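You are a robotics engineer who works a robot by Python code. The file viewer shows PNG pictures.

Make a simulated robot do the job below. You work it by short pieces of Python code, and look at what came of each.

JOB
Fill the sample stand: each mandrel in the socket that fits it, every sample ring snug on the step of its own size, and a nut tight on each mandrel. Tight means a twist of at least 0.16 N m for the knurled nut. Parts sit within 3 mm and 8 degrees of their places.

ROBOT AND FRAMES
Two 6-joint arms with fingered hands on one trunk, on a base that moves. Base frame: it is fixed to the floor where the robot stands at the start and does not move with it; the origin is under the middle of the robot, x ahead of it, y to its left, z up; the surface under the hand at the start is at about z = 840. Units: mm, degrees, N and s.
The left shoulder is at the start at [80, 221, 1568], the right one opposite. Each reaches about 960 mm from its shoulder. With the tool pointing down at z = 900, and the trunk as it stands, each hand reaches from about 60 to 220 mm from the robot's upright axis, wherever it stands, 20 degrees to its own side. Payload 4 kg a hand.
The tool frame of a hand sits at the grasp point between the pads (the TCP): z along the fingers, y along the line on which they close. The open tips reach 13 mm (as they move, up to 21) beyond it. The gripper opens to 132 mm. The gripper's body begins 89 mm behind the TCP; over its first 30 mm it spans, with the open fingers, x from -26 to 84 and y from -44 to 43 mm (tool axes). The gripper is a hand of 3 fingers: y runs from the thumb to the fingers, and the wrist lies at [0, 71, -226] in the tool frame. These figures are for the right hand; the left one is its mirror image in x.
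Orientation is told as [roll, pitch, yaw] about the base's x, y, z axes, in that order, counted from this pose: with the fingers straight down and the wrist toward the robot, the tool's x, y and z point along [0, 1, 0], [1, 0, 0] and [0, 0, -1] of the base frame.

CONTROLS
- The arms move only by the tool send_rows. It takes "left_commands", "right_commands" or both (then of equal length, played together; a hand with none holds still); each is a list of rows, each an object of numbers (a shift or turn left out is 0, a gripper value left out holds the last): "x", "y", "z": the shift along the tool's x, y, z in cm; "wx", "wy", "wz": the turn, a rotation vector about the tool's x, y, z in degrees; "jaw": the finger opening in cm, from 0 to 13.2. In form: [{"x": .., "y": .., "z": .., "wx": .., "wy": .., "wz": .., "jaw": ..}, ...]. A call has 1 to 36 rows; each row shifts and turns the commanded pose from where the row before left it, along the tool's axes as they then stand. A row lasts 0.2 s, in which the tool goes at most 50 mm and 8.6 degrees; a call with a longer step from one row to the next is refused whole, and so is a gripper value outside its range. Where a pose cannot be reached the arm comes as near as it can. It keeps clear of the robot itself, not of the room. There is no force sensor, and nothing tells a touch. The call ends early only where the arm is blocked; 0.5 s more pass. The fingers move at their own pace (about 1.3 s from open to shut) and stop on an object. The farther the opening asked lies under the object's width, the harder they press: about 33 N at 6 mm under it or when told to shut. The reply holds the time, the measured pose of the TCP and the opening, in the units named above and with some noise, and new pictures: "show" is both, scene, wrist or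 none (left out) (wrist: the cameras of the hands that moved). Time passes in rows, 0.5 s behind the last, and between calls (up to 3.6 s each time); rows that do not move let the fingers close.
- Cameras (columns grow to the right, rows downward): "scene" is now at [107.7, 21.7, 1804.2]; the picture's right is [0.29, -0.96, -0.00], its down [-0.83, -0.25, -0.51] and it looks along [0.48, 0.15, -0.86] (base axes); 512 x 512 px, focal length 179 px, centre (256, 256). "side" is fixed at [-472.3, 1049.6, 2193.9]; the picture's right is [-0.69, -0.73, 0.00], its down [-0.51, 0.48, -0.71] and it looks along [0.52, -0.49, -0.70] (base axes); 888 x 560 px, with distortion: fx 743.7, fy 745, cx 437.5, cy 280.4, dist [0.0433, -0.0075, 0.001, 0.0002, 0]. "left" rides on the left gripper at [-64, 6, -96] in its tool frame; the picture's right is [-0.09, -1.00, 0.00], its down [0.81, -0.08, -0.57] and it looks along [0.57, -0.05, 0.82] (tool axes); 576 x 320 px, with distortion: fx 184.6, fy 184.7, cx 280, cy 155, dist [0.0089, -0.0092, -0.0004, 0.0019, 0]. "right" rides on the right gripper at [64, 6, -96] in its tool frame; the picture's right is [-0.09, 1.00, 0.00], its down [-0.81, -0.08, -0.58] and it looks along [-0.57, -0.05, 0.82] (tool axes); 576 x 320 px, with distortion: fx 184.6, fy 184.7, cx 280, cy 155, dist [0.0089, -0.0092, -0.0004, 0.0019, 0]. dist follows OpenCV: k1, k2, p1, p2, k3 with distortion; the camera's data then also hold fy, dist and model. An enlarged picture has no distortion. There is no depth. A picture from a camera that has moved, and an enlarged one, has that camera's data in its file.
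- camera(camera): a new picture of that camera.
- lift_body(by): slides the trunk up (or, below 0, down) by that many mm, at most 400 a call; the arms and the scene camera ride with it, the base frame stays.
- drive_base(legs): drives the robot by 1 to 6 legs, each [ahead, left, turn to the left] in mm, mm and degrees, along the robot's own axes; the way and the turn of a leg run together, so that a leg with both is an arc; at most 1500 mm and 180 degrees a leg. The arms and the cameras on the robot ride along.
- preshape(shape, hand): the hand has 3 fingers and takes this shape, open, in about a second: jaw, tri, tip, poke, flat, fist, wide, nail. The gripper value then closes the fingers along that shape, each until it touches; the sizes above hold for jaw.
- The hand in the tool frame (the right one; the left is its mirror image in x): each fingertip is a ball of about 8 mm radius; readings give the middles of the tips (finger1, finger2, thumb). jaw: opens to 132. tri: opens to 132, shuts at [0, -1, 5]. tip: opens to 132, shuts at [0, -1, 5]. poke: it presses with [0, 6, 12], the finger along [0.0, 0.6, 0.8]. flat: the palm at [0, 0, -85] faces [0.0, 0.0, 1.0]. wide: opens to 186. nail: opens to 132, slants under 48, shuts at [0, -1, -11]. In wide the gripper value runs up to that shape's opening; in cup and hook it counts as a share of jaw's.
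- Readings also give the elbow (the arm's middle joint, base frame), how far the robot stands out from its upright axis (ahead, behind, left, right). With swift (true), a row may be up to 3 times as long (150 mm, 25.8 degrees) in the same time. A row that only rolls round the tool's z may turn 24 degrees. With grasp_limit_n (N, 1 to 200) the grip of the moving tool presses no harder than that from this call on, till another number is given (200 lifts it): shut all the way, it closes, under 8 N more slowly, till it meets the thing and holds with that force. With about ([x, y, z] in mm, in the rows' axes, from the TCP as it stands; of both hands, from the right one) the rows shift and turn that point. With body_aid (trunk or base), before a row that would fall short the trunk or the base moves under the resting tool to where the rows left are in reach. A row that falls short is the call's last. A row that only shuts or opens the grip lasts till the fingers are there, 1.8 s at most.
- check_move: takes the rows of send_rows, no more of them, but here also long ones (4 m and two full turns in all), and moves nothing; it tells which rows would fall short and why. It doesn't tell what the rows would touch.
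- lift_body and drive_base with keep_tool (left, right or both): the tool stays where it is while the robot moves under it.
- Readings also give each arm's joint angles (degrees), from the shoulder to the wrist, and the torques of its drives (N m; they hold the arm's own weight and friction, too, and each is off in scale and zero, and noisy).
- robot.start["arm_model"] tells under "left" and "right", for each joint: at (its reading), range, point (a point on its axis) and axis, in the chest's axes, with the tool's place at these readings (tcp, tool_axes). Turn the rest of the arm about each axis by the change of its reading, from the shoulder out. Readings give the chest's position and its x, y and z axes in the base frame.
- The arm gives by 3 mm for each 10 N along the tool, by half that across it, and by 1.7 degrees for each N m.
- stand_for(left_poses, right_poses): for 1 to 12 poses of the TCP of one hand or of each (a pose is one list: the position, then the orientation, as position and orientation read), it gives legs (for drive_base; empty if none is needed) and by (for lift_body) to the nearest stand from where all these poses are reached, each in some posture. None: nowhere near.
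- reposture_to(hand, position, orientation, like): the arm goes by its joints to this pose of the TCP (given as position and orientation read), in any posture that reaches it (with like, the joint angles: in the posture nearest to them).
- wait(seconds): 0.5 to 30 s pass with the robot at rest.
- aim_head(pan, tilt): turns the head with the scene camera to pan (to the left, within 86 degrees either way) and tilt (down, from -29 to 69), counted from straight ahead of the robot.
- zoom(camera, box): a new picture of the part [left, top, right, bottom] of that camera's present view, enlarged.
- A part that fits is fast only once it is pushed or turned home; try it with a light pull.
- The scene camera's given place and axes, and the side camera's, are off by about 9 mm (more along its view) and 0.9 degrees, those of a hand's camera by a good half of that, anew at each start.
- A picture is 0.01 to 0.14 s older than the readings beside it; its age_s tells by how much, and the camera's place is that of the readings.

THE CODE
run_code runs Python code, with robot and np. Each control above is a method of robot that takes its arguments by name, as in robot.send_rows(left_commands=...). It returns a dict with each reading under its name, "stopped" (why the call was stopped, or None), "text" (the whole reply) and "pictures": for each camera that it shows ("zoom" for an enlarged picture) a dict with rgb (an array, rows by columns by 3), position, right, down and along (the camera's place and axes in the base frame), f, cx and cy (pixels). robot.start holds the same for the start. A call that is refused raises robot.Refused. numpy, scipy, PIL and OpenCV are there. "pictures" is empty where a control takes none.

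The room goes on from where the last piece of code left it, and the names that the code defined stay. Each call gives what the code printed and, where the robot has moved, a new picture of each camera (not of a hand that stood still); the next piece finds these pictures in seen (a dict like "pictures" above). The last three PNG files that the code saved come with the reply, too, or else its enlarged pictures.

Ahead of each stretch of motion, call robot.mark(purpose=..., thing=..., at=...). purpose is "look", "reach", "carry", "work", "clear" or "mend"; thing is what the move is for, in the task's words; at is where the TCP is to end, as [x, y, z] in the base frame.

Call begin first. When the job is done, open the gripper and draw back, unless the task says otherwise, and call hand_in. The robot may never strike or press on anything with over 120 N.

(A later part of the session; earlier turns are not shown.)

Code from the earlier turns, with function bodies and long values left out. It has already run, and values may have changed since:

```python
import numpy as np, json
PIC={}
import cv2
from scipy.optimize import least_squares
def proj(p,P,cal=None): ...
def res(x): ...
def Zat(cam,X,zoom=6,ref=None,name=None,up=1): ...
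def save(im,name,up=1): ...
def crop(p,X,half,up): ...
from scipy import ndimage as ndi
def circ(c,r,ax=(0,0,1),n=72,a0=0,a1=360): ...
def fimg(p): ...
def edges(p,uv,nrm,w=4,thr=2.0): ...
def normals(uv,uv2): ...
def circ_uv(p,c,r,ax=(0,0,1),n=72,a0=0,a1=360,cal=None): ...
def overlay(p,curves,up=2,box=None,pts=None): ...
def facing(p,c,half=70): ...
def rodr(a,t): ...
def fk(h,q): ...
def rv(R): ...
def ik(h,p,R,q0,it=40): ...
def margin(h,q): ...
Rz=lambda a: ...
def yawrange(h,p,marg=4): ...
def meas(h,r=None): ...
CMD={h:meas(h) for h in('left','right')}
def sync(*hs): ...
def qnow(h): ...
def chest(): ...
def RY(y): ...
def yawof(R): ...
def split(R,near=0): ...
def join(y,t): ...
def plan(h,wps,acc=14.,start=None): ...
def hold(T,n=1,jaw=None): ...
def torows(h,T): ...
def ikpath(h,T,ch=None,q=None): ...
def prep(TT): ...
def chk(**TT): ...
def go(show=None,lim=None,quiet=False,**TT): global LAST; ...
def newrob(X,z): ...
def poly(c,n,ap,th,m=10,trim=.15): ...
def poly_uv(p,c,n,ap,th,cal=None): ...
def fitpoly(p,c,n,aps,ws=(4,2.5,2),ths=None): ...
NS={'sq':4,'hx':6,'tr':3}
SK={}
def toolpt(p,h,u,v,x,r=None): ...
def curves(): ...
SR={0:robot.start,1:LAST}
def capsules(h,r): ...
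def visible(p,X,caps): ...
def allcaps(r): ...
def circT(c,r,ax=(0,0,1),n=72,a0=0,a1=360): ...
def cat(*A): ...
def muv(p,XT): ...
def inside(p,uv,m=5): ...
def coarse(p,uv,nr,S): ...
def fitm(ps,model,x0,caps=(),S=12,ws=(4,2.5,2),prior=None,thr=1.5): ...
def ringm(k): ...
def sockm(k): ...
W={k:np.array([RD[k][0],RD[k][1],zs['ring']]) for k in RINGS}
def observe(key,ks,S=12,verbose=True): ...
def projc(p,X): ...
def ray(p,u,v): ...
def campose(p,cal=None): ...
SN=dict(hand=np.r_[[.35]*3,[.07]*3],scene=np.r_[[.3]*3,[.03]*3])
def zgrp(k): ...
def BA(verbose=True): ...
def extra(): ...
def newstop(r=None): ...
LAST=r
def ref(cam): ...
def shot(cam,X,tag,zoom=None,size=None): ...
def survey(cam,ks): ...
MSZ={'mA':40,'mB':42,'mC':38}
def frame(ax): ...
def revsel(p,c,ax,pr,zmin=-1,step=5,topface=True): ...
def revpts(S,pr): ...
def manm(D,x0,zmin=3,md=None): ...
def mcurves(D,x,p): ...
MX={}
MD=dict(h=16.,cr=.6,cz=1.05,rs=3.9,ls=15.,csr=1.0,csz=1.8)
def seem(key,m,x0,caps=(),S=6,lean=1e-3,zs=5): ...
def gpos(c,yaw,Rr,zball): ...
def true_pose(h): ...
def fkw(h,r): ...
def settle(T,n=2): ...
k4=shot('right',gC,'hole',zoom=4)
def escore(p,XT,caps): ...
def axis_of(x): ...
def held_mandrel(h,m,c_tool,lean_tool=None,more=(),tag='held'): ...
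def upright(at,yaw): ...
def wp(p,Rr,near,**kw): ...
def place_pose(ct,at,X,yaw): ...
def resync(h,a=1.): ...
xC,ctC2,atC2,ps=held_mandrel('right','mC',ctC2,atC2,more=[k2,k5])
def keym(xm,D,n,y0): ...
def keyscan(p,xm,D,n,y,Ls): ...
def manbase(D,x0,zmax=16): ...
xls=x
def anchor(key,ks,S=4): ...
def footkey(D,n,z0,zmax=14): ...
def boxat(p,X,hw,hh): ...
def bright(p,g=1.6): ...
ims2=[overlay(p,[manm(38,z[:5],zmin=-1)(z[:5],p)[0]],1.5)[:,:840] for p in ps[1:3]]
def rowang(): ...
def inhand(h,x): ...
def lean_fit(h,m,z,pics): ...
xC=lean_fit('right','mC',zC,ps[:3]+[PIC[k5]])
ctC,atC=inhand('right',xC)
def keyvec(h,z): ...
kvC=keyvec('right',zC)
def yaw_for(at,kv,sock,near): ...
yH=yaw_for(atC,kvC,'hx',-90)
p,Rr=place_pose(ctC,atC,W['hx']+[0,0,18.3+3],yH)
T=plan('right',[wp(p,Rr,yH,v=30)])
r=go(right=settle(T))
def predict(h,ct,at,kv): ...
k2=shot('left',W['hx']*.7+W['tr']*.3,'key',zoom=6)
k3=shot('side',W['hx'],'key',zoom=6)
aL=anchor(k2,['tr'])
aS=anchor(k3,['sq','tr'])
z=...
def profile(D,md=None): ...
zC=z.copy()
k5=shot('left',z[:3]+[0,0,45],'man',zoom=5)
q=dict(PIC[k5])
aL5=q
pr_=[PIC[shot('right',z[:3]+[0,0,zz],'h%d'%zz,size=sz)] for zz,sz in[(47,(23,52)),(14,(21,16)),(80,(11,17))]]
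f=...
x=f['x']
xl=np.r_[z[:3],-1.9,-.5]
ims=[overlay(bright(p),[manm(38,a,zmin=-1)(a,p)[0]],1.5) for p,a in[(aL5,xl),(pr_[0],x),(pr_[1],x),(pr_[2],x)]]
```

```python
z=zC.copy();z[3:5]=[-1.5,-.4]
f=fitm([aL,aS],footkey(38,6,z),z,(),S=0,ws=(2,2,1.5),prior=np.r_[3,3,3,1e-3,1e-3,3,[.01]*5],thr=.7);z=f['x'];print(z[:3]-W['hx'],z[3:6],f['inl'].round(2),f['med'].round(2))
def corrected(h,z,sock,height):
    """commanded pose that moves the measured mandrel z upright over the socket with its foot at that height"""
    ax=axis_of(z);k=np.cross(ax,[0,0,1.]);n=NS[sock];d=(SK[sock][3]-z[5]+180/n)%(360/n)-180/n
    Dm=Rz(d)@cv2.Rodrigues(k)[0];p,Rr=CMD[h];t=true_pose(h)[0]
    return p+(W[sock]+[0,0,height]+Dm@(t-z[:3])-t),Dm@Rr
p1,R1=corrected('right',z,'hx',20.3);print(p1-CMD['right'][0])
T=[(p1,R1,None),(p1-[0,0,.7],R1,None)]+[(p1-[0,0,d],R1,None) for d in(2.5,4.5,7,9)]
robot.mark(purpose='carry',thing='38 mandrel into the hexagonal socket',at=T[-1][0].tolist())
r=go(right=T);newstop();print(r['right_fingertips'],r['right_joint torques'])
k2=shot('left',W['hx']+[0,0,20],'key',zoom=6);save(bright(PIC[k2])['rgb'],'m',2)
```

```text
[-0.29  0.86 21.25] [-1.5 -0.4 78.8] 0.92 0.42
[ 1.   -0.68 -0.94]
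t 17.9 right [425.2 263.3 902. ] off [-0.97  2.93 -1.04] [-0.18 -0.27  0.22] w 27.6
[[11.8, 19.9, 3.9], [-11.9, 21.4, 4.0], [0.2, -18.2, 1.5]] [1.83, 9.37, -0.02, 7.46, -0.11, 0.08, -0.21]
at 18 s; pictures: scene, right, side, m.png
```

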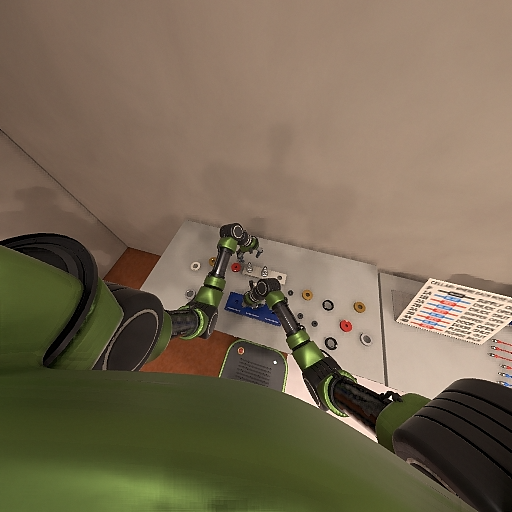

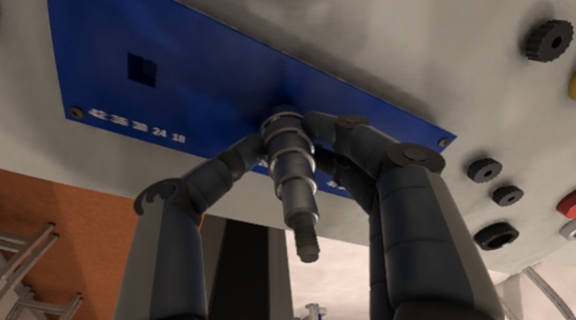

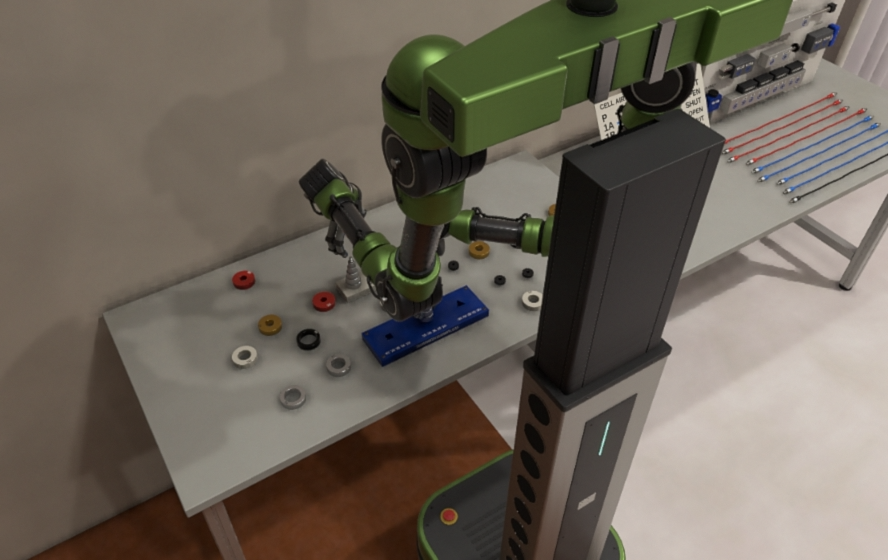

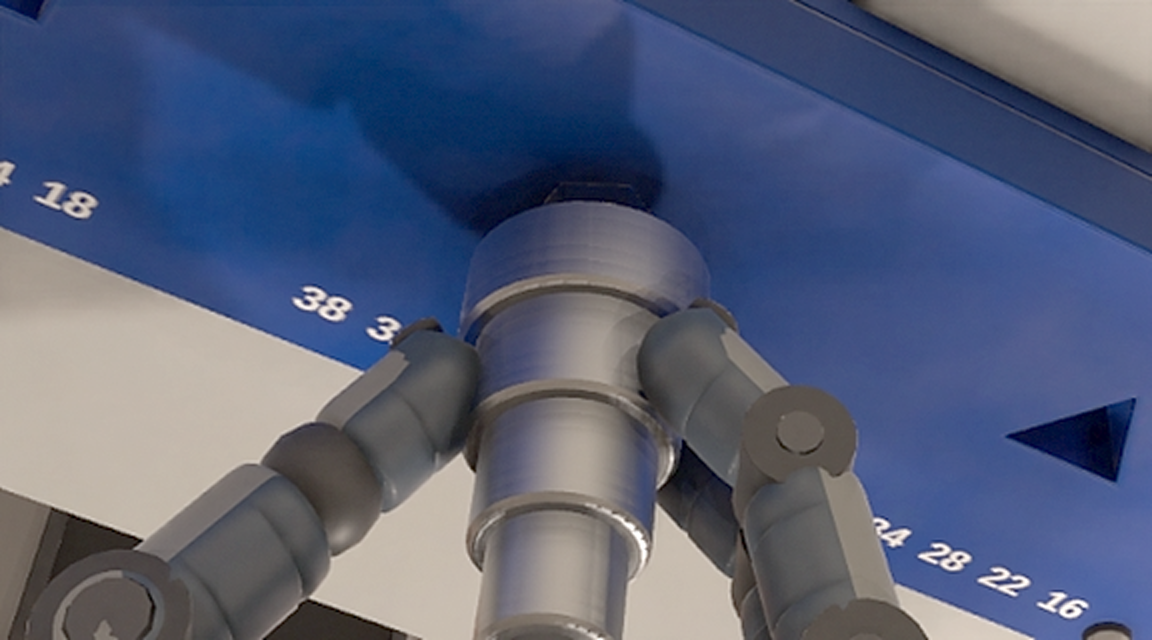

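```python
for i in(5,6,7): r=SR[i];print(i,r['right_joint torques'],r['right_joint angles'],r['chest position'],r['chest axes'][2],meas('right',r)[0]-fkw('right',r)[0])
a=anchor(k2,['tr']);z=np.r_[W['hx']+[0,0,11],0,0]
f=fitm([a],manm(38,z,zmin=-1),z,allcaps(LAST),S=6,prior=np.array([.3,.3,3,2,2]));print(f['x'][:3]-W['hx'],f['x'][3:],f['inl'])
x,ct,at,ps=held_mandrel('right','mC',[-1.33,.04,28.5],np.r_[np.radians([1.3,3.6]),-1]);print(x[:3]-W['hx'])
key=shot('right',W['sq'],'sq',zoom=6);f=fitm(PIC[key],sockm('sq'),W['sq'],S=25,prior=np.array([9,9,.01]));print('socket seen at',f['x']-W['sq'],f['inl'])
```

```text
5 [0.67, 8.89, -0.26, 8.77, 0.33, 0.37, -0.1] [-43.1, -1.6, 0.0, 92.3, 29.9, -69.1, 121.4] [71.8, 240.5, 1568.9] [0.0022, 0.0002, 1.0] [ 4.27 -1.44 -1.59]
6 [0.57, 9.88, -0.46, 7.75, 0.28, 0.11, -0.22] [-42.5, 0.0, 0.0, 87.9, 35.2, -77.2, 98.9] [71.7, 240.6, 1568.9] [0.0022, 0.0002, 1.0] [ 2.94 -2.08 -3.23]
7 [1.83, 9.37, -0.02, 7.46, -0.11, 0.08, -0.21] [-42.0, 1.4, 0.0, 84.7, 35.6, -77.7, 98.0] [72.7, 240.5, 1568.0] [0.0021, 0.0004, 1.0] [ 1.56  1.46 -1.9 ]
anchor 7l_key [-1.83 -1.58 -0.44] 36
[-0.17 -0.01 12.18] [2.15 0.35] 0.7589285714285714
held [425.34 261.49 876.62   2.98   1.21] inl 0.65 0.73 tool [-0.94  0.08 25.43] [4.4  3.52]
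[-0.58  2.21 13.79]
socket seen at [-1.44 -0.42  0.  ] 0.7708333333333334
at 18 s; pictures: 150_zoom.png, 151_zoom.png, 152_zoom.png
```

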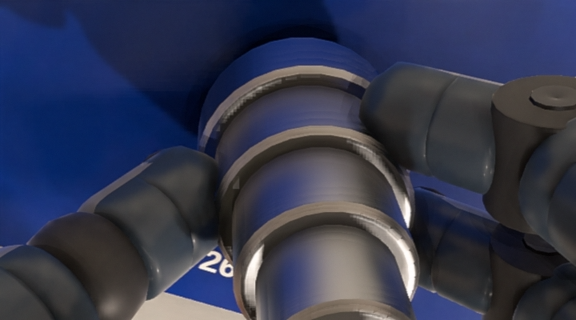

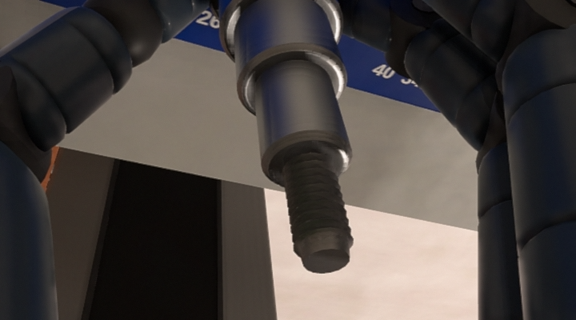

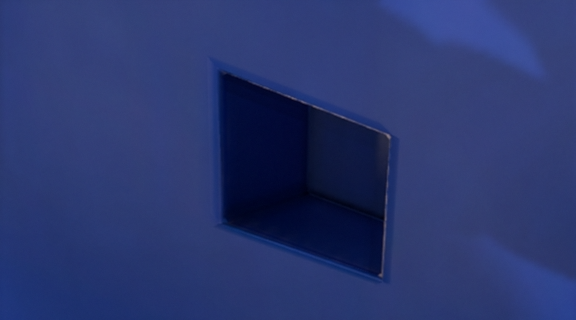

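```python
p1,R1=CMD['right']
T=[(p1-[0,0,d],R1,None) for d in(3,6,9,12,14.5,16.5,18,18)]
robot.mark(purpose='work',thing='press the 38 mandrel home',at=(p1-[0,0,11.3]).tolist())
r=go(right=T);newstop();print(r['right_fingertips'],r['right_joint torques'])
def footview(cam,X,D,anch,tag='foot',h0=0):
    k=shot(cam,X+[0,0,20],tag,zoom=6);a=anchor(k,anch) if anch else PIC[k];z=np.r_[X+[0,0,h0],0,0]
    f=fitm([a],manm(D,z,zmin=-1),z,allcaps(LAST),S=5,prior=np.array([.1,.1,3,1,1]));print('foot height',f['x'][:3]-X,f['x'][3:],f['inl'].round(2));return a,f['x']
a,x=footview('left',W['hx'],38,['tr'])
k3=shot('side',W['hx'],'key',zoom=6);z=np.r_[W['hx'],0,0]
save(np.hstack([overlay(bright(p),[manm(38,z,zmin=-1)(z,p)[0]],up,box=boxat(p,z[:3]+[0,0,12],hw,hw)) for p,up,hw in[(a,4,105),(PIC[k3],6,70)]]),'m')
```

```text
t 19.6 right [425.2 261.9 890.8] off [-0.97  1.53  5.76] [-0.29 -0.61  0.04] w 27.7
[[11.8, 19.9, 3.9], [-11.9, 21.4, 4.0], [0.2, -18.2, 1.5]] [0.91, 5.24, -0.26, 2.17, -0.84, 0.85, -0.5]
anchor 8l_foot [ 1.33  4.27 -0.35] 36
foot height [ 0.03 -0.18 -0.02] [ 0.25 -0.13] 0.78
at 20 s; pictures: scene, right, side, m.png
```

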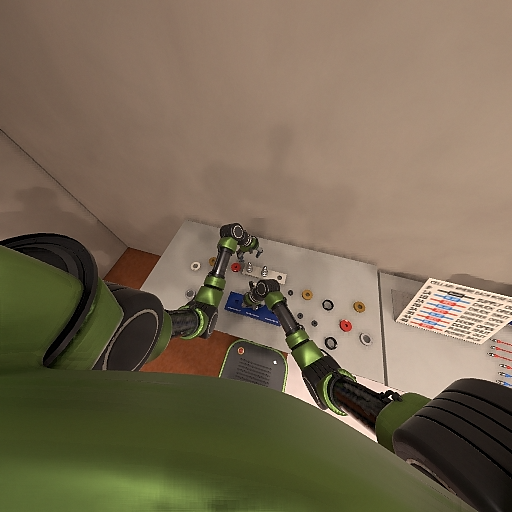

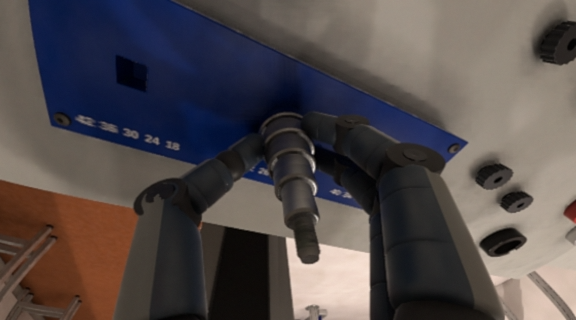

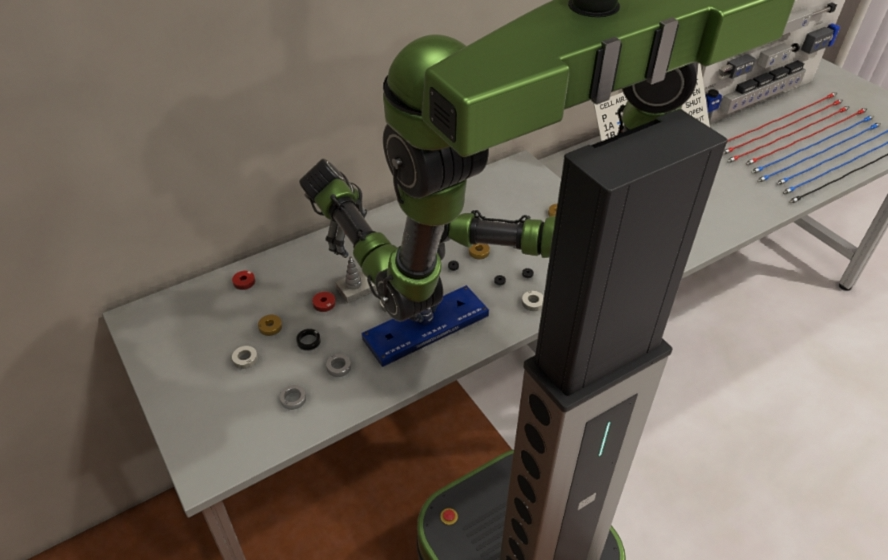

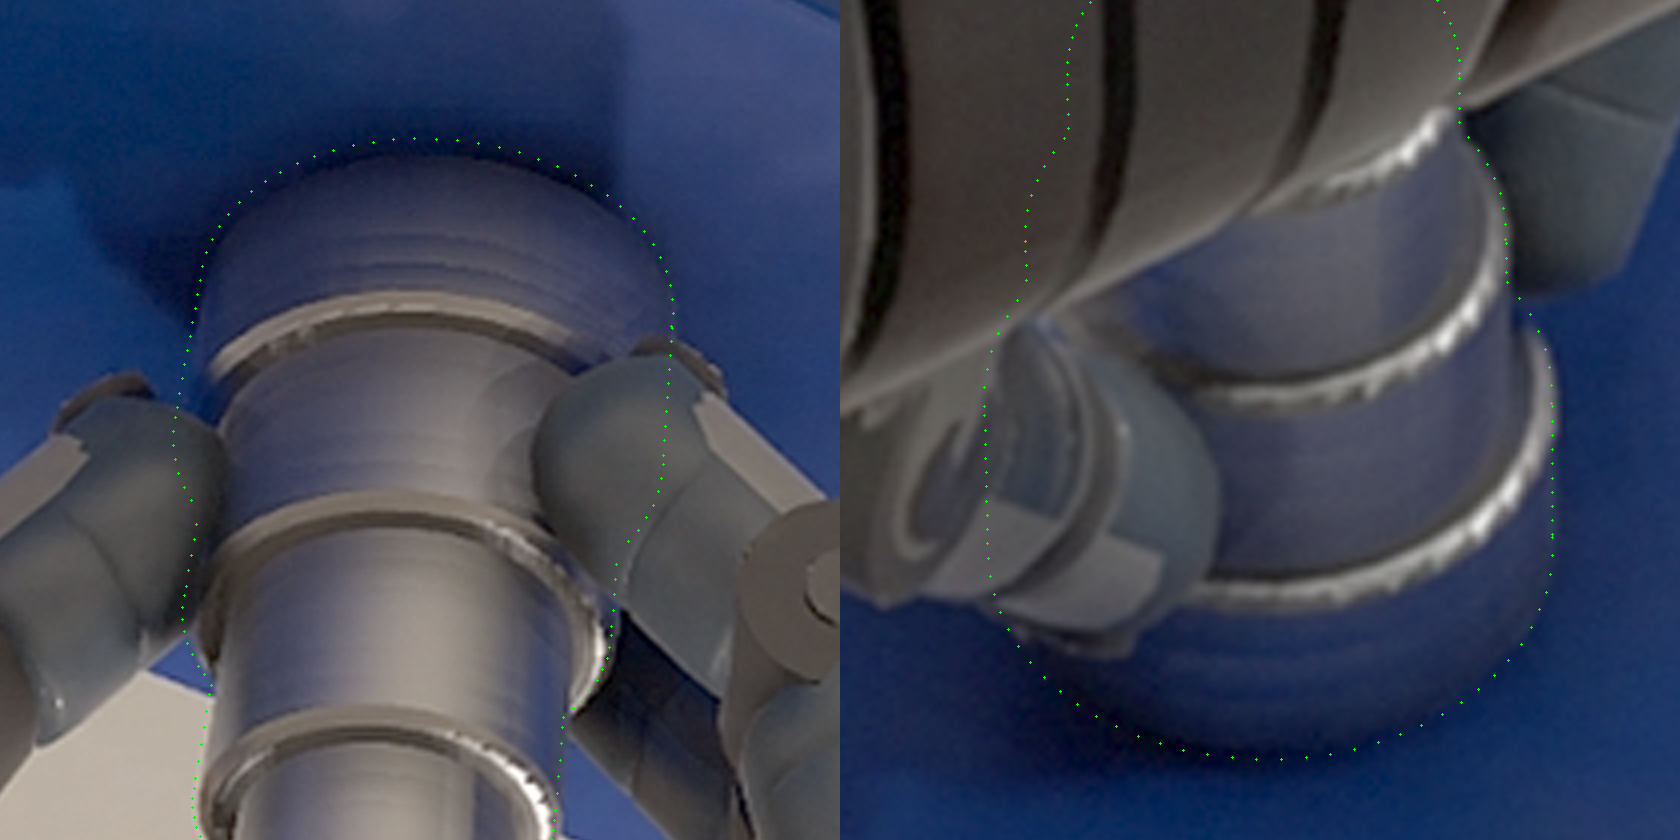

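```python
pP,RP=CMD['right'];aPress=a
T=[(pP+[0,0,d],RP,None) for d in(4,8,10.5,10.5)]
robot.mark(purpose='work',thing='light pull on the 38 mandrel',at=(pP+[0,0,6.8]).tolist())
r=go(right=T);newstop();print(r['right_fingertips'],r['right_joint torques'])
k3b=shot('side',W['hx'],'key',zoom=6);a,x=footview('left',W['hx'],38,['tr'])
save(np.hstack([overlay(bright(p),[manm(38,z,zmin=-1)(z,p)[0]],up,box=boxat(p,z[:3]+[0,0,12],hw,hw)) for p,up,hw in[(a,4,105),(PIC[k3b],6,70)]]),'m')
```

```text
t 20.8 right [425.  261.8 892.7] off [-1.17  1.43 -2.84] [-0.15 -0.36  0.13] w 27.8
[[11.8, 19.9, 3.9], [-11.9, 21.4, 4.0], [0.2, -18.2, 1.5]] [0.76, 10.74, 0.41, 8.19, -0.19, -0.15, -0.15]
anchor 9l_foot [ 6.78 -0.2  -0.46] 36
foot height [-0.01 -0.18  3.29] [2.6  0.19] 0.74
at 21 s; pictures: scene, side, m.png
```

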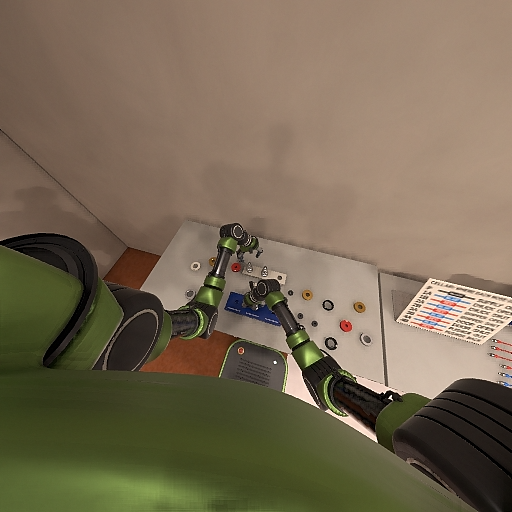

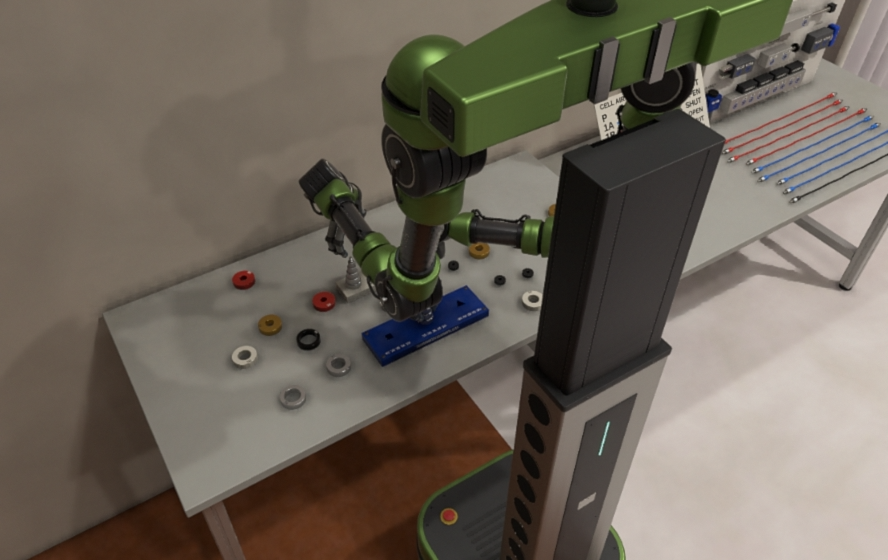

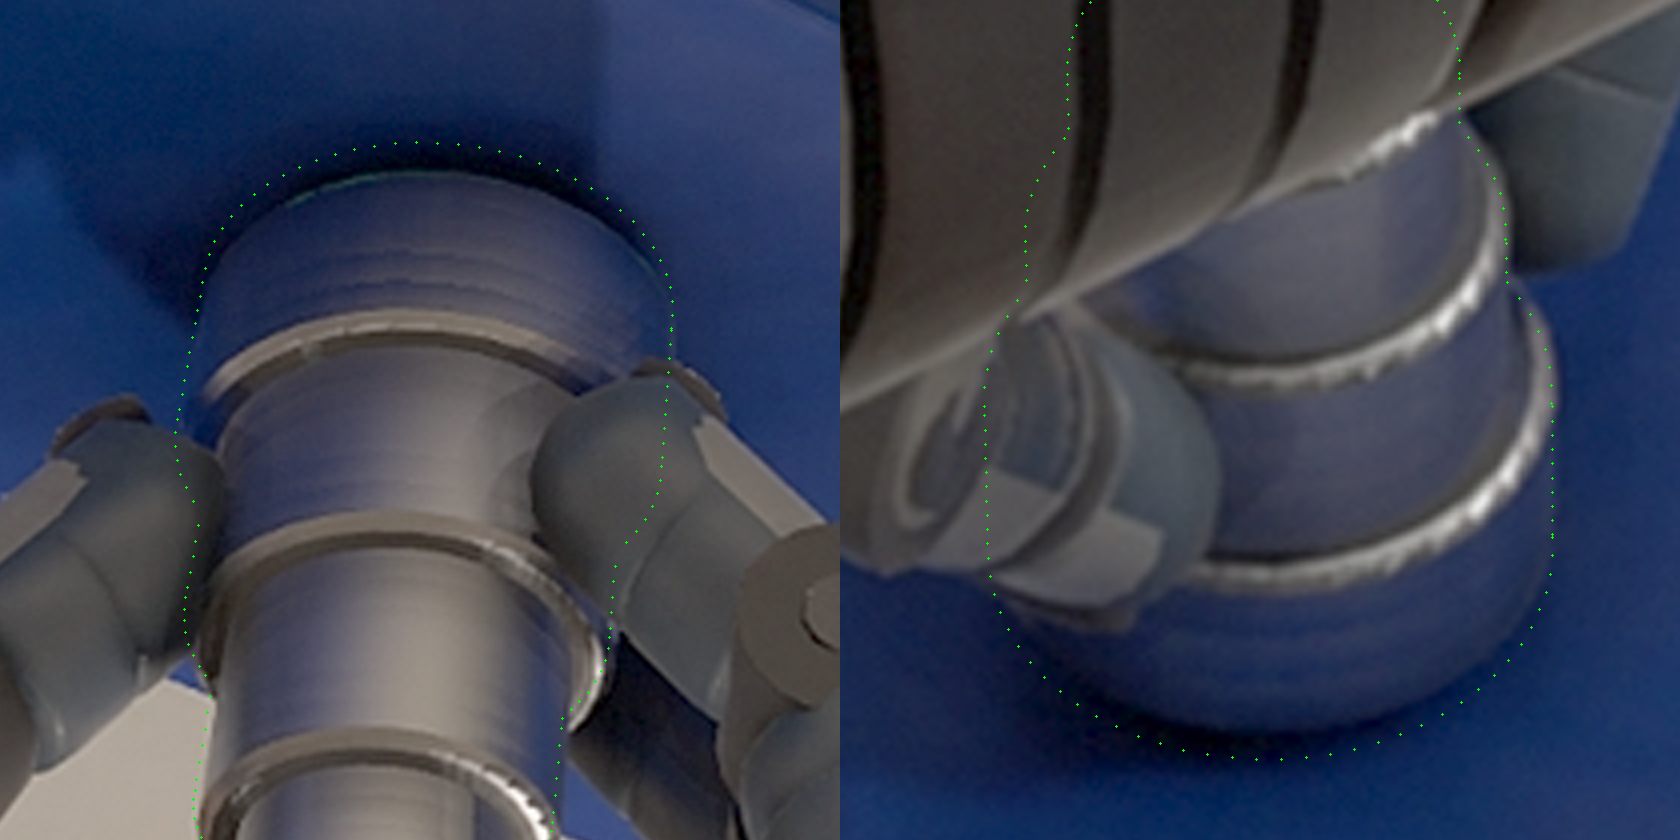

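```python
def band(p,c,r,half=35):
    """brightness along the front of a step, as a function of height"""
    a0,a1=facing(p,c,half);zs_=np.arange(-6,56,.1);g=cv2.cvtColor(p['rgb'],cv2.COLOR_RGB2GRAY).astype(float)
    return zs_,np.array([ndi.map_coordinates(g,proj(p,circ(c+[0,0,zz],r,n=30,a0=a0,a1=a1))[:,::-1].T,order=1).mean() for zz in zs_])
import matplotlib;matplotlib.use('Agg');import matplotlib.pyplot as plt
fig,axs=plt.subplots(2,1,figsize=(14,10))
for p,c,lab in[(PIC['6s_key'],W['hx']+[-.29,.86,21.25],'pre'),(PIC['8s_key'],W['hx'],'pressed'),(PIC['9s_key'],W['hx'],'pulled'),(PIC['sM'],MX['mC'][:3],'rack')]:
    axs[0].plot(*band(p,c,18.9,20),label=lab)
for p,c,lab in[(aL,W['hx']+[-.29,.86,21.25],'pre'),(aPress,W['hx'],'pressed'),(a,W['hx'],'pulled')]:
    axs[1].plot(*band(p,c,18.9,20),label=lab)
for q in axs:q.legend();q.grid();q.set_xticks(np.arange(-6,40,2));q.set_xlim(-6,40)
plt.savefig('m.png')
```

```text
Traceback (most recent call last):
  File "code37", line 6, in <module>
    import matplotlib;matplotlib.use('Agg');import matplotlib.pyplot as plt
    ^^^^^^^^^^^^^^^^^
ModuleNotFoundError: No module named 'matplotlib'
at 21 s; pictures: none, as the robot has not moved
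```

```python
def plot(series,xr,w=1400,h=420,yr=None):
    im=np.full((h,w,3),255,np.uint8);cols=[(200,0,0),(0,150,0),(0,0,220),(0,0,0),(200,0,200),(0,170,170)]
    lo,hi=yr or (min(y.min() for x,y,l in series),max(y.max() for x,y,l in series))
    X=lambda x:(x-xr[0])/(xr[1]-xr[0])*(w-1)
    for g in np.arange(np.ceil(xr[0]),xr[1],max(1,round((xr[1]-xr[0])/28))): cv2.line(im,(int(X(g)),0),(int(X(g)),h),(215,215,215));cv2.putText(im,'%d'%g,(int(X(g))+2,h-4),0,.45,(0,0,0))
    for i,(x,y,l) in enumerate(series):
        cv2.polylines(im,[np.stack([X(x),(h-20)*(1-(y-lo)/(hi-lo))],1).astype(np.int32)],False,cols[i%6],1,cv2.LINE_AA);cv2.putText(im,l,(5,18+18*i),0,.55,cols[i%6])
    return im
A=plot([(*band(p,c,18.9,20),lab) for p,c,lab in[(PIC['6s_key'],W['hx']+[-.29,.86,21.25],'pre'),(PIC['8s_key'],W['hx'],'pressed'),(PIC['9s_key'],W['hx'],'pulled'),(PIC['sM'],MX['mC'][:3],'rack')]],(-6,24))
B=plot([(*band(p,c,18.9,20),lab) for p,c,lab in[(aL,W['hx']+[-.29,.86,21.25],'pre'),(aPress,W['hx'],'pressed'),(a,W['hx'],'pulled')]],(-6,24))
save(np.vstack([A,B]),'m')
```

```text
at 21 s; pictures: m.png
```

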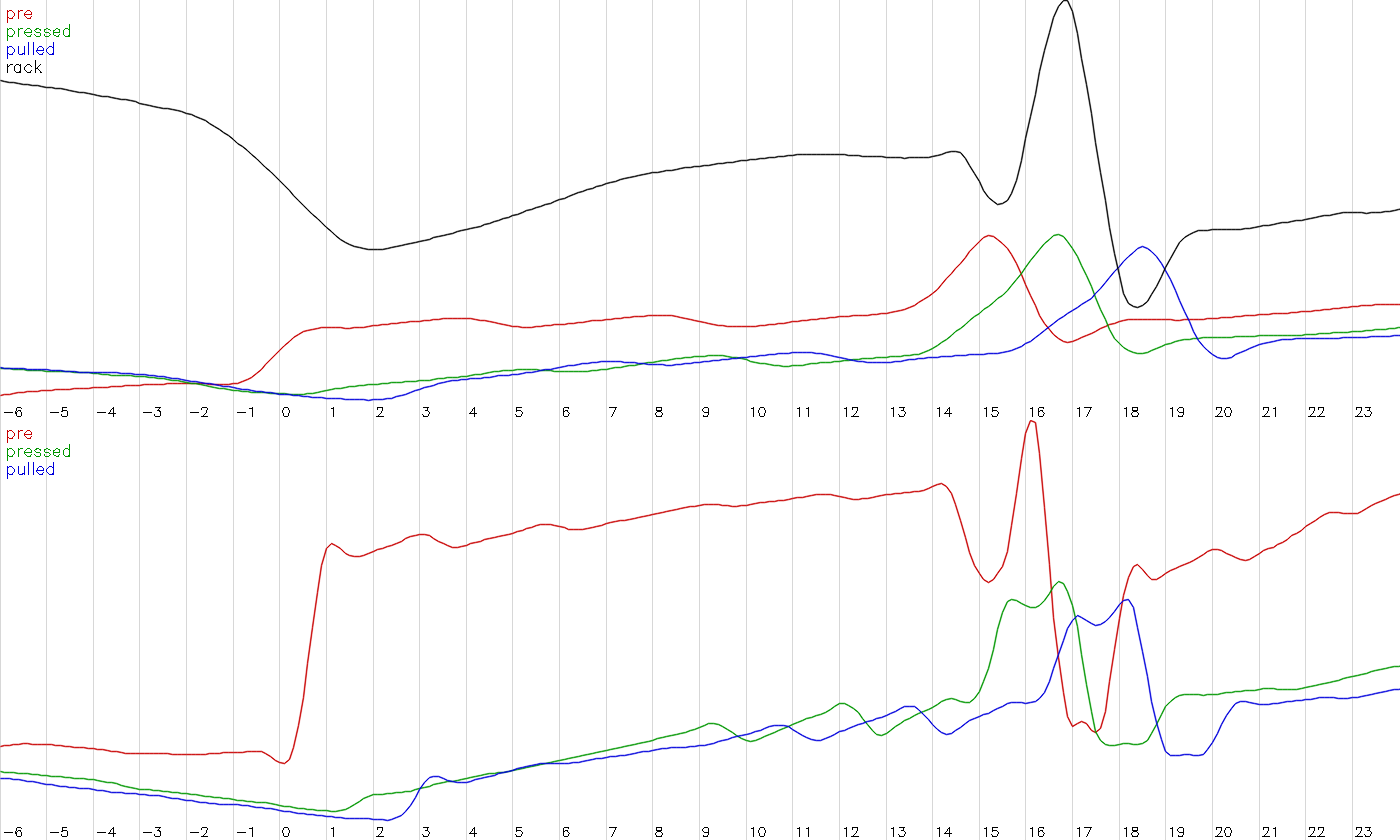

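```python
key=shot('right',W['sq'],'sq',zoom=6);p=PIC[key]
f=fitm(p,sockm('sq'),W['sq'],S=25,prior=np.array([9,9,.01]));c=f['x'];print(c-W['sq'])
C=[poly(c-[0,0,d],4,SK['sq'][2],SK['sq'][3],m=30,trim=0)[0] for d in(0,17,20)]
im1=overlay(bright(p,2.4),C,3,box=[170,30,450,300])
im0=overlay(bright(p,2.4),[],3,box=[170,30,450,300])
for d in np.arange(15,23,.5):
    XT=poly(c-[0,0,d],4,SK['sq'][2],SK['sq'][3],m=30,trim=0.03);o=campose(p)[0];hit=XT[0]+(o-XT[0])*(d/(o[2]-XT[0][:,2]))[:,None]-c
    q=hit@Rz(SK['sq'][3]);ok=abs(q[:,:2]).max(1)<7.4;print(d,round(escore(p,(XT[0][ok],XT[1][ok]),()),2),end='; ')
# rack top: fit its empty hole in the pictures that show it
k7=shot('left',MX['mC'][:3],'hole',zoom=6)
x=np.r_[MX['mC'][:3],14];f=fitm([PIC[k4],PIC['4c_key']],lambda x,p:circT(x[:3],x[3],a0=-80,a1=80) if p['cam']=='right' else circT(x[:3],x[3],a0=100,a1=290),x,S=8,prior=np.array([3,3,3,2]));print('\nhole',f['x'],f['inl'])
save(np.hstack([im0,im1]),'m')
```

```text
[-0.2 -0.4  0. ]
15.0 1.1; 15.5 1.33; 16.0 1.44; 16.5 1.42; 17.0 2.07; 17.5 1.93; 18.0 1.57; 18.5 1.9; 19.0 1.8; 19.5 1.63; 20.0 1.41; 20.5 1.14; 21.0 0.94; 21.5 0.79; 22.0 0.66; 22.5 0.67; 
hole [605.11 134.59 861.84  14.51] 0.9861111111111112
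at 21 s; pictures: m.png
```

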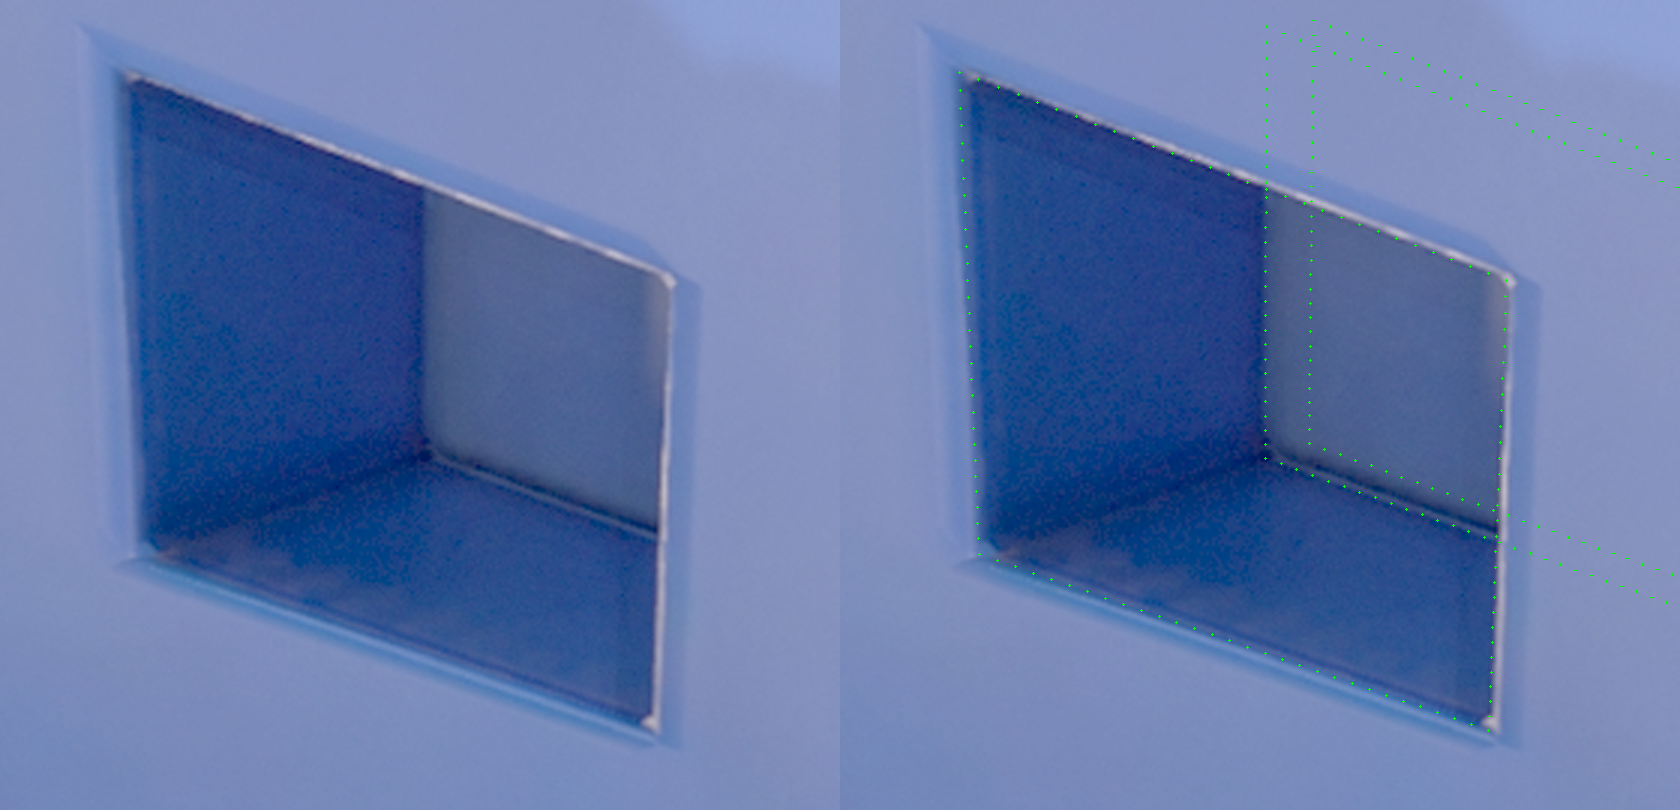

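```python
pH=pP+[0,0,6.7]   # commanded pose for a foot level with the socket's rim
hs=[8,14,19,21.5,21.5,19.5,17,14,10,6,2,-2,-6,-10,-10]
robot.mark(purpose='work',thing='press the 38 mandrel home again',at=pH.tolist())
r=go(right=[(pH+[0,0,d],RP,None) for d in hs]);newstop();print(r['right_fingertips'],r['right_joint torques'])
def glint(p,c,r,lo=12,hi=24):
    zz,g=band(p,c,r,20);m=(zz>lo)&(zz<hi);return zz[m][g[m].argmax()].round(1)
kk=shot('side',W['hx'],'key',zoom=6);g1=glint(PIC[kk],W['hx'],18.9);print('glint pressed',g1,'before',glint(PIC['8s_key'],W['hx'],18.9),glint(PIC['9s_key'],W['hx'],18.9))
if g1<17.3:
    robot.mark(purpose='work',thing='light pull on the 38 mandrel',at=pH.tolist())
    r=go(right=[(pH+[0,0,d],RP,None) for d in(-5,0,2.5,3.8,3.8)]);newstop();print(r['right_fingertips'],r['right_joint torques'])
    kk=shot('side',W['hx'],'key',zoom=6);print('glint pulled',glint(PIC[kk],W['hx'],18.9))
```

```text
t 24.0 right [426.6 262.3 890.2] off [0.43 1.93 8.46] [-0.07 -0.65  0.15] w 28.1
[[11.8, 19.9, 3.9], [-11.9, 21.4, 4.0], [0.2, -18.2, 1.5]] [1.04, 3.37, -0.09, 0.42, -1.18, 0.93, -0.6]
glint pressed 16.9 before 16.7 18.5
t 25.3 right [424.7 260.7 894.7] off [-1.47  0.33 -0.84] [-0.15 -0.36  0.23] w 27.2
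[[11.8, 19.9, 3.9], [-12.4, 21.1, 5.5], [0.2, -18.2, 1.5]] [1.93, 9.75, 0.0, 8.53, -0.01, -0.15, -0.21]
glint pulled 19.0
at 25 s; pictures: scene, side, 170_zoom.png, 173_zoom.png
```

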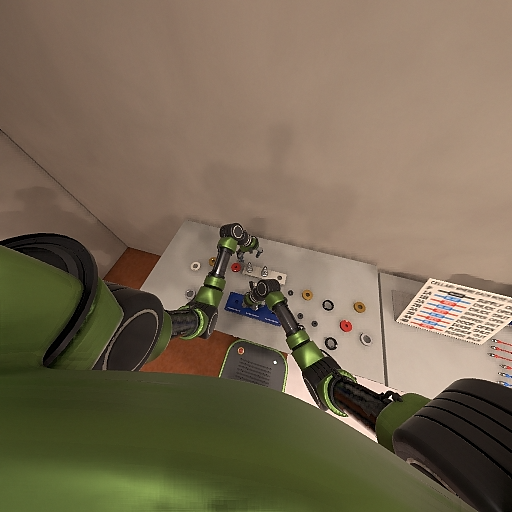

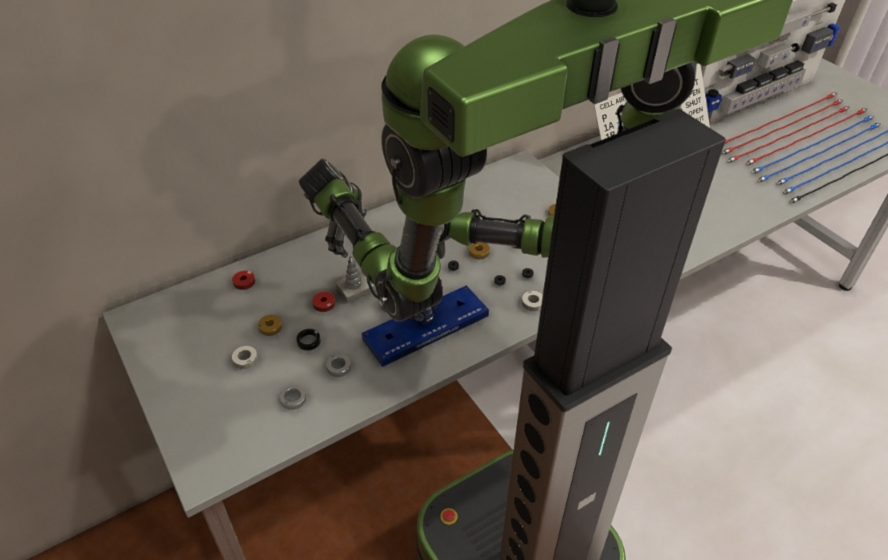

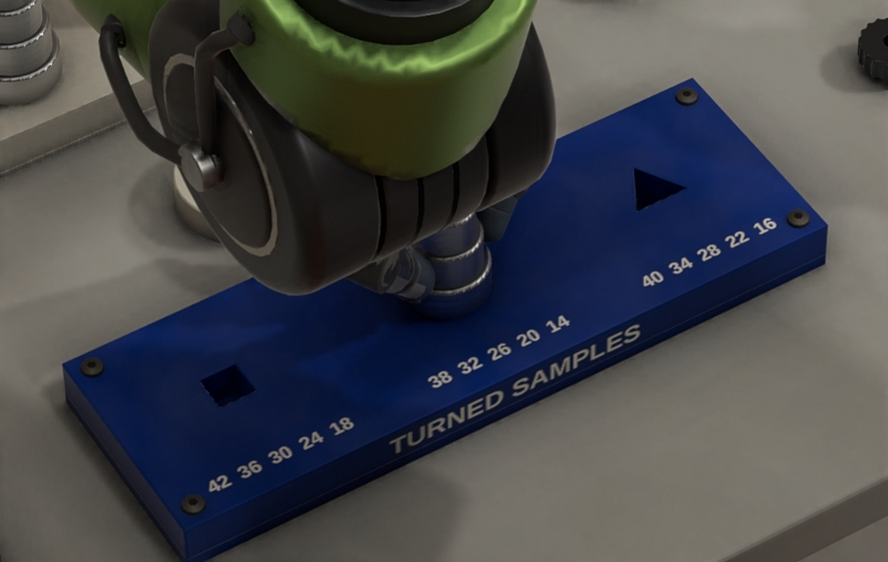

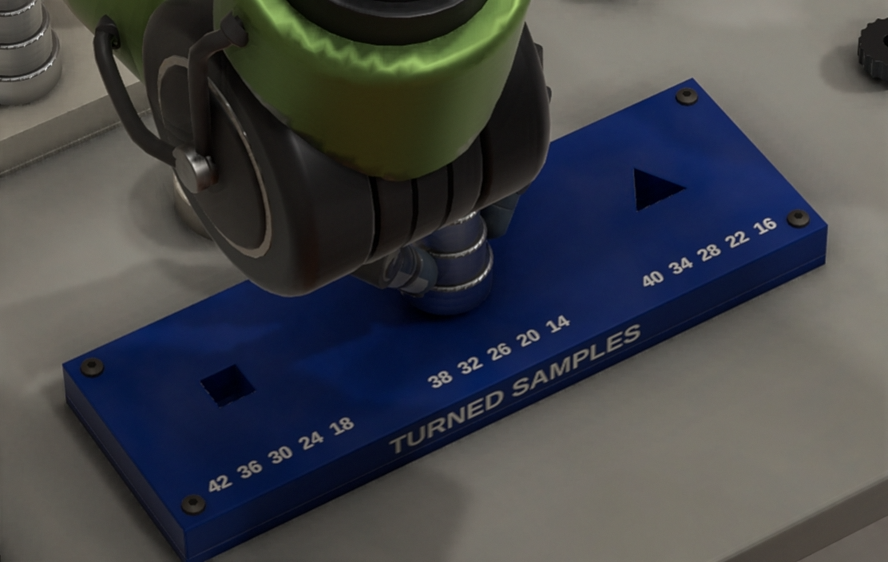

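```python
def profile(D,md=None):
    m=md or MD;pr=[]
    for i in range(5):
        r=D/2-3*i+m['dr'];z=m['h']*i;pr+=[(r,z if i else .9),(r,z+m['h']-m['cz']),(r-m['cr'],z+m['h'])]
    z=5*m['h'];pr+=[(m['rs'],z),(m['rs'],z+m['ls']-m['csz']),(m['rs']-m['csr'],z+m['ls'])]
    return np.array(pr)
survey('left',['tr',16,40,26]);BA(False)
key=shot('left',[*MX['mA'][:2],905],'mA',size=(24,50));f=seem(key,'mA',np.r_[MX['mA'][:2],860.5,0,0],allcaps(LAST),zs=.05);gA=f['x'][:3];print(gA,f['inl'],true_pose('left')[0],W['hx'])
for h,s in[('left','tr'),('right','tr'),('right','sq'),('left','sq')]:
    c,A=chest();ok=[]
    for sg in(1,-1):
        q=qnow(h)
        y0=109 if h=='left' else -90
        for y in range(y0,y0+sg*150,sg*3):
            q,e=ik(h,A.T@(W[s]+[0,0,55]-c),A.T@RY(y),q)
            if e>.5 or margin(h,q)<2: break
            ok.append(y)
    print(h,s,min(ok),max(ok))
resync('left');yA=yawof(CMD['left'][1])
g=gpos(gA,yA,17,gA[2]+25.5)
Tr=[(pH+[0,0,d],RP,None) for d in(1,-2)]+[(pH+[0,0,-1.5],RP,56)]+hold((pH+[0,0,-1],RP),1)
robot.mark(purpose='clear',thing='38 mandrel',at=[600,70,985])
Tr+=plan('right',[dict(d=[0,0,92],v=35,b=18),dict(p=[600,70,985],yaw=-106,tilt=(0,0))],start=Tr[-1][:2])
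Tl=hold(CMD['left'],len(Tr)-8)+plan('left',[dict(p=[g[0],g[1],960],yaw=yA,tilt=(0,0),jaw=58,v=30),dict(p=g,v=25)])
chk(left=settle(Tl),right=Tr)
```

```text
left [('tr', [7.1, -0.5]), (16, [6.9, 0.5]), (40, [6.9, 0.2]), (26, [7.8, -0.2])]
[639.11 309.89 860.51] 0.937007874015748 [ 639.32  308.14 1004.92] [426.19 259.26 863.14]
left tr 7 121
right tr -147 -33
right sq -126 39
left sq 46 154
left 15 rows; ik err 0.0 margin 33.0 end [  2.  10.  72.  39. -66. 106.] max dq 4.9
right 15 rows; ik err 0.0 margin 25.9 end [-10.  15.  81.  39. -85. 105.] max dq 6.2
every row is in reach
left fingertips at the last pose, as now bent (base frame): [[640.0, 347.0, 886.0], [617.0, 340.0, 886.0], [653.0, 270.0, 887.0]]
right fingertips at the last pose, as now bent (base frame): [[606.0, 50.0, 981.0], [582.0, 54.0, 980.0], [604.0, 88.0, 983.0]]
at 25 s; pictures: scene, side, 178_zoom.png, 179_zoom.png, 180_zoom.png
```

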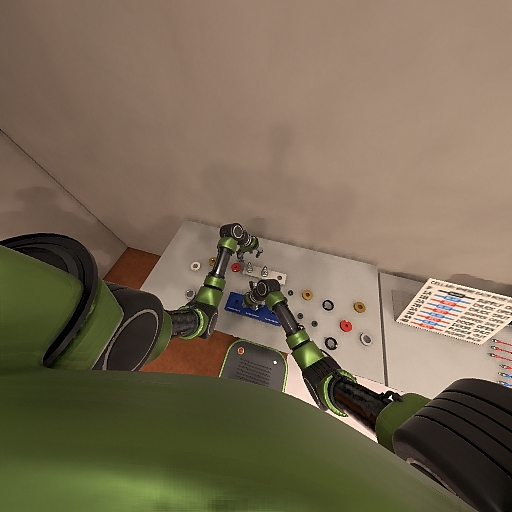

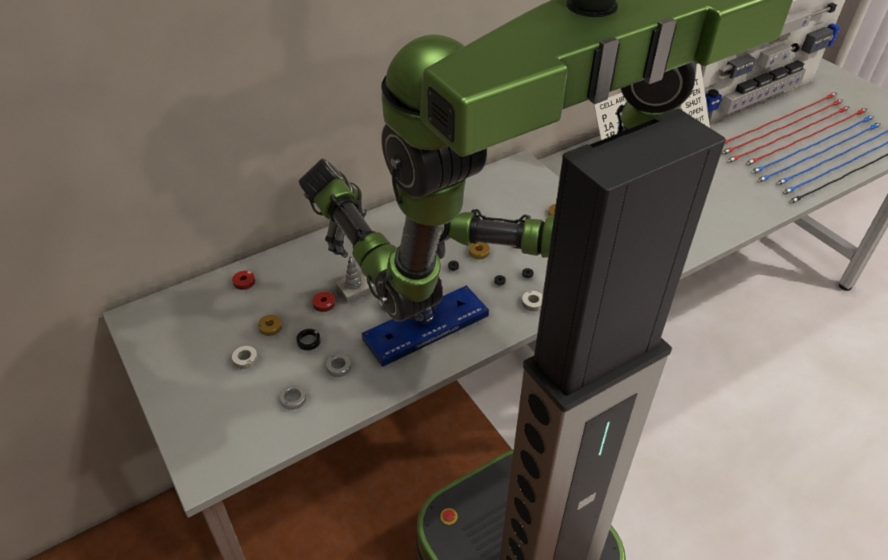

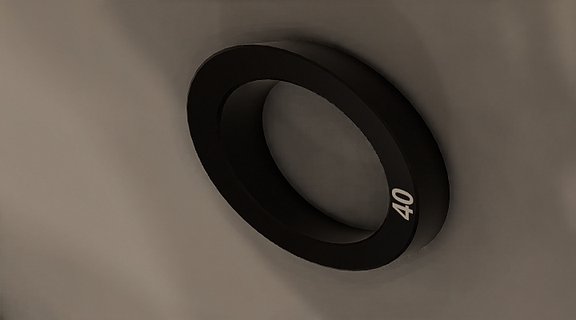

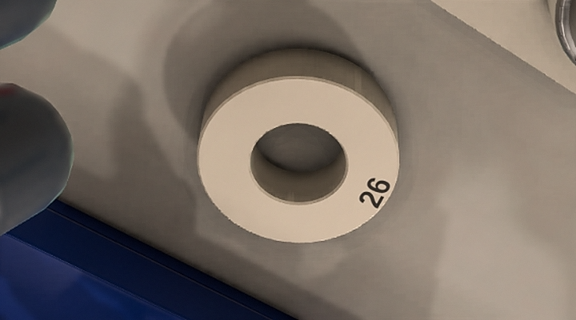

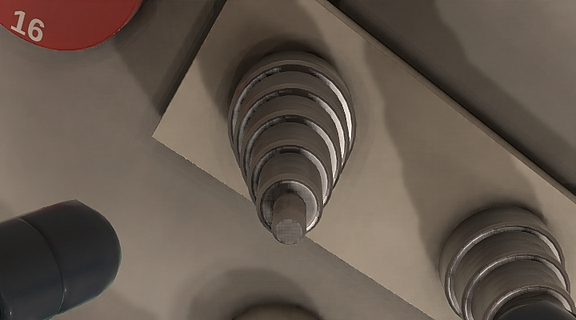

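```python
SN['hand']=np.r_[[.8]*3,[.1]*3]
Tr=[(pH+[0,0,d],RP,None) for d in(1,-2,-.5)]+[(pH+[0,0,-.5],RP,56)]
Tr+=plan('right',[dict(d=[0,0,92],v=35,b=18),dict(p=[600,70,985],yaw=-106,tilt=(0,0))],start=Tr[-1][:2])
Tl=hold(CMD['left'],len(Tr)-7)+plan('left',[dict(p=[g[0],g[1],960],yaw=yA,tilt=(0,0),jaw=58,v=30),dict(p=g,v=25)])
robot.mark(purpose='reach',thing='40 mandrel (triangular socket)',at=g.tolist())
r=go(left=settle(Tl),right=Tr);newstop();print(r['left_fingertips'])
survey('left',['tr','sq',16,40,26,32]);survey('right',['tr','sq',26,22,42,28]);BA()
key=shot('left',gA+[0,0,45],'mA',size=(24,52));f=seem(key,'mA',np.r_[gA,0,0],allcaps(LAST),S=12,zs=.3);print(f['x'],f['inl'],'in tool',inhand('left',f['x'])[0]);xA=f['x']
k2=shot('right',W['hx']+[0,0,45],'mC',zoom=5);f=seem(k2,'mC',np.r_[W['hx'],0,0],allcaps(LAST),zs=.3,lean=1);print('38 in socket',f['x'][:3]-W['hx'],f['x'][3:],f['inl'])
save(np.vstack([overlay(PIC[key],mcurves(40,xA,PIC[key]),2),overlay(bright(PIC[k2]),mcurves(38,f['x'],PIC[k2]),2)]),'m')
```

```text
t 29.5 left [640.1 306.5 890. ] off [ 0.66 -2.41 -0.71] [-0.06 -0.13  0.08] w 57.6
t 29.5 right [598.9  71.2 985.4] off [-1.1  1.2  0.4] [ 0.14 -0.25  0.2 ] w 56.1
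[[-12.1, 37.6, 5.0], [12.0, 36.8, 5.4], [0.8, -37.6, 4.7]]
left [(16, [-1.7, -4.8])]
right [('tr', [-2.3, -2.2])]
rms 0.51 ring scale 0.9977 {'ring': (np.float64(854.71), np.float64(1.08)), 'top': (np.float64(863.09), np.float64(1.07))}
scene [ 0.18 -4.33 -0.27  0.14  0.88  0.02] sd [1.12 1.09 1.75 0.05 0.06 0.08]
side [-6.17 -0.63 -2.72 -0.42 -0.27 -0.43] sd [2.51 1.32 3.1  0.03 0.07 0.06]
left [-0.15  2.3  -1.12  0.14 -0.02  0.31] sd [0.57 0.8  0.85 0.06 0.07 0.09]
right [-2.29  0.74  3.07 -0.25  0.21 -0.22] sd [0.55 0.83 0.87 0.07 0.08 0.08]
('left', 0) [-0.22  0.03  0.38 -0.01 -0.01 -0.01]
('left', 1) [ 0.82  0.71 -0.72  0.1  -0.06 -0.1 ]
('left', 2) [ 0.51 -0.72  0.63 -0.01  0.03  0.07]
('left', 5) [-0.09 -0.86 -0.07 -0.09 -0.01  0.06]
('left', 11) [-0.5   1.44 -0.12 -0.01  0.03 -0.07]
('left', 12) [-0.91 -0.4  -0.04 -0.    0.01  0.02]
('right', 0) [-0.24 -0.23 -0.19  0.03 -0.08  0.04]
('right', 1) [ 0.7  -0.23 -0.35 -0.01  0.    0.07]
('right', 2) [ 0.02 -0.39 -0.68  0.1  -0.02 -0.09]
('right', 3) [-0.2   0.99  0.2  -0.01  0.02 -0.05]
('right', 5) [ 0.01 -0.07  0.59  0.01 -0.    0.04]
('right', 12) [-0.38 -0.26  0.31 -0.    0.03  0.02]
('scene', 0) [-0.06  0.01  0.06  0.01  0.01 -0.  ]
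('scene', 1) [-0.04 -0.01 -0.1   0.    0.   -0.  ]
('scene', 2) [ 0.11 -0.02  0.04 -0.01 -0.01  0.  ]
bad [('2c_-60', 22, [1.6, 1.9, -4.8])]
[638.95 310.31 860.2    0.     0.  ] 0.875 in tool [-1.09  4.12 29.76]
38 in socket [ 0.82 -0.64  0.04] [ 0.15 -0.17] 0.9481481481481482
at 29 s; pictures: scene, right, left, side, m.png
```

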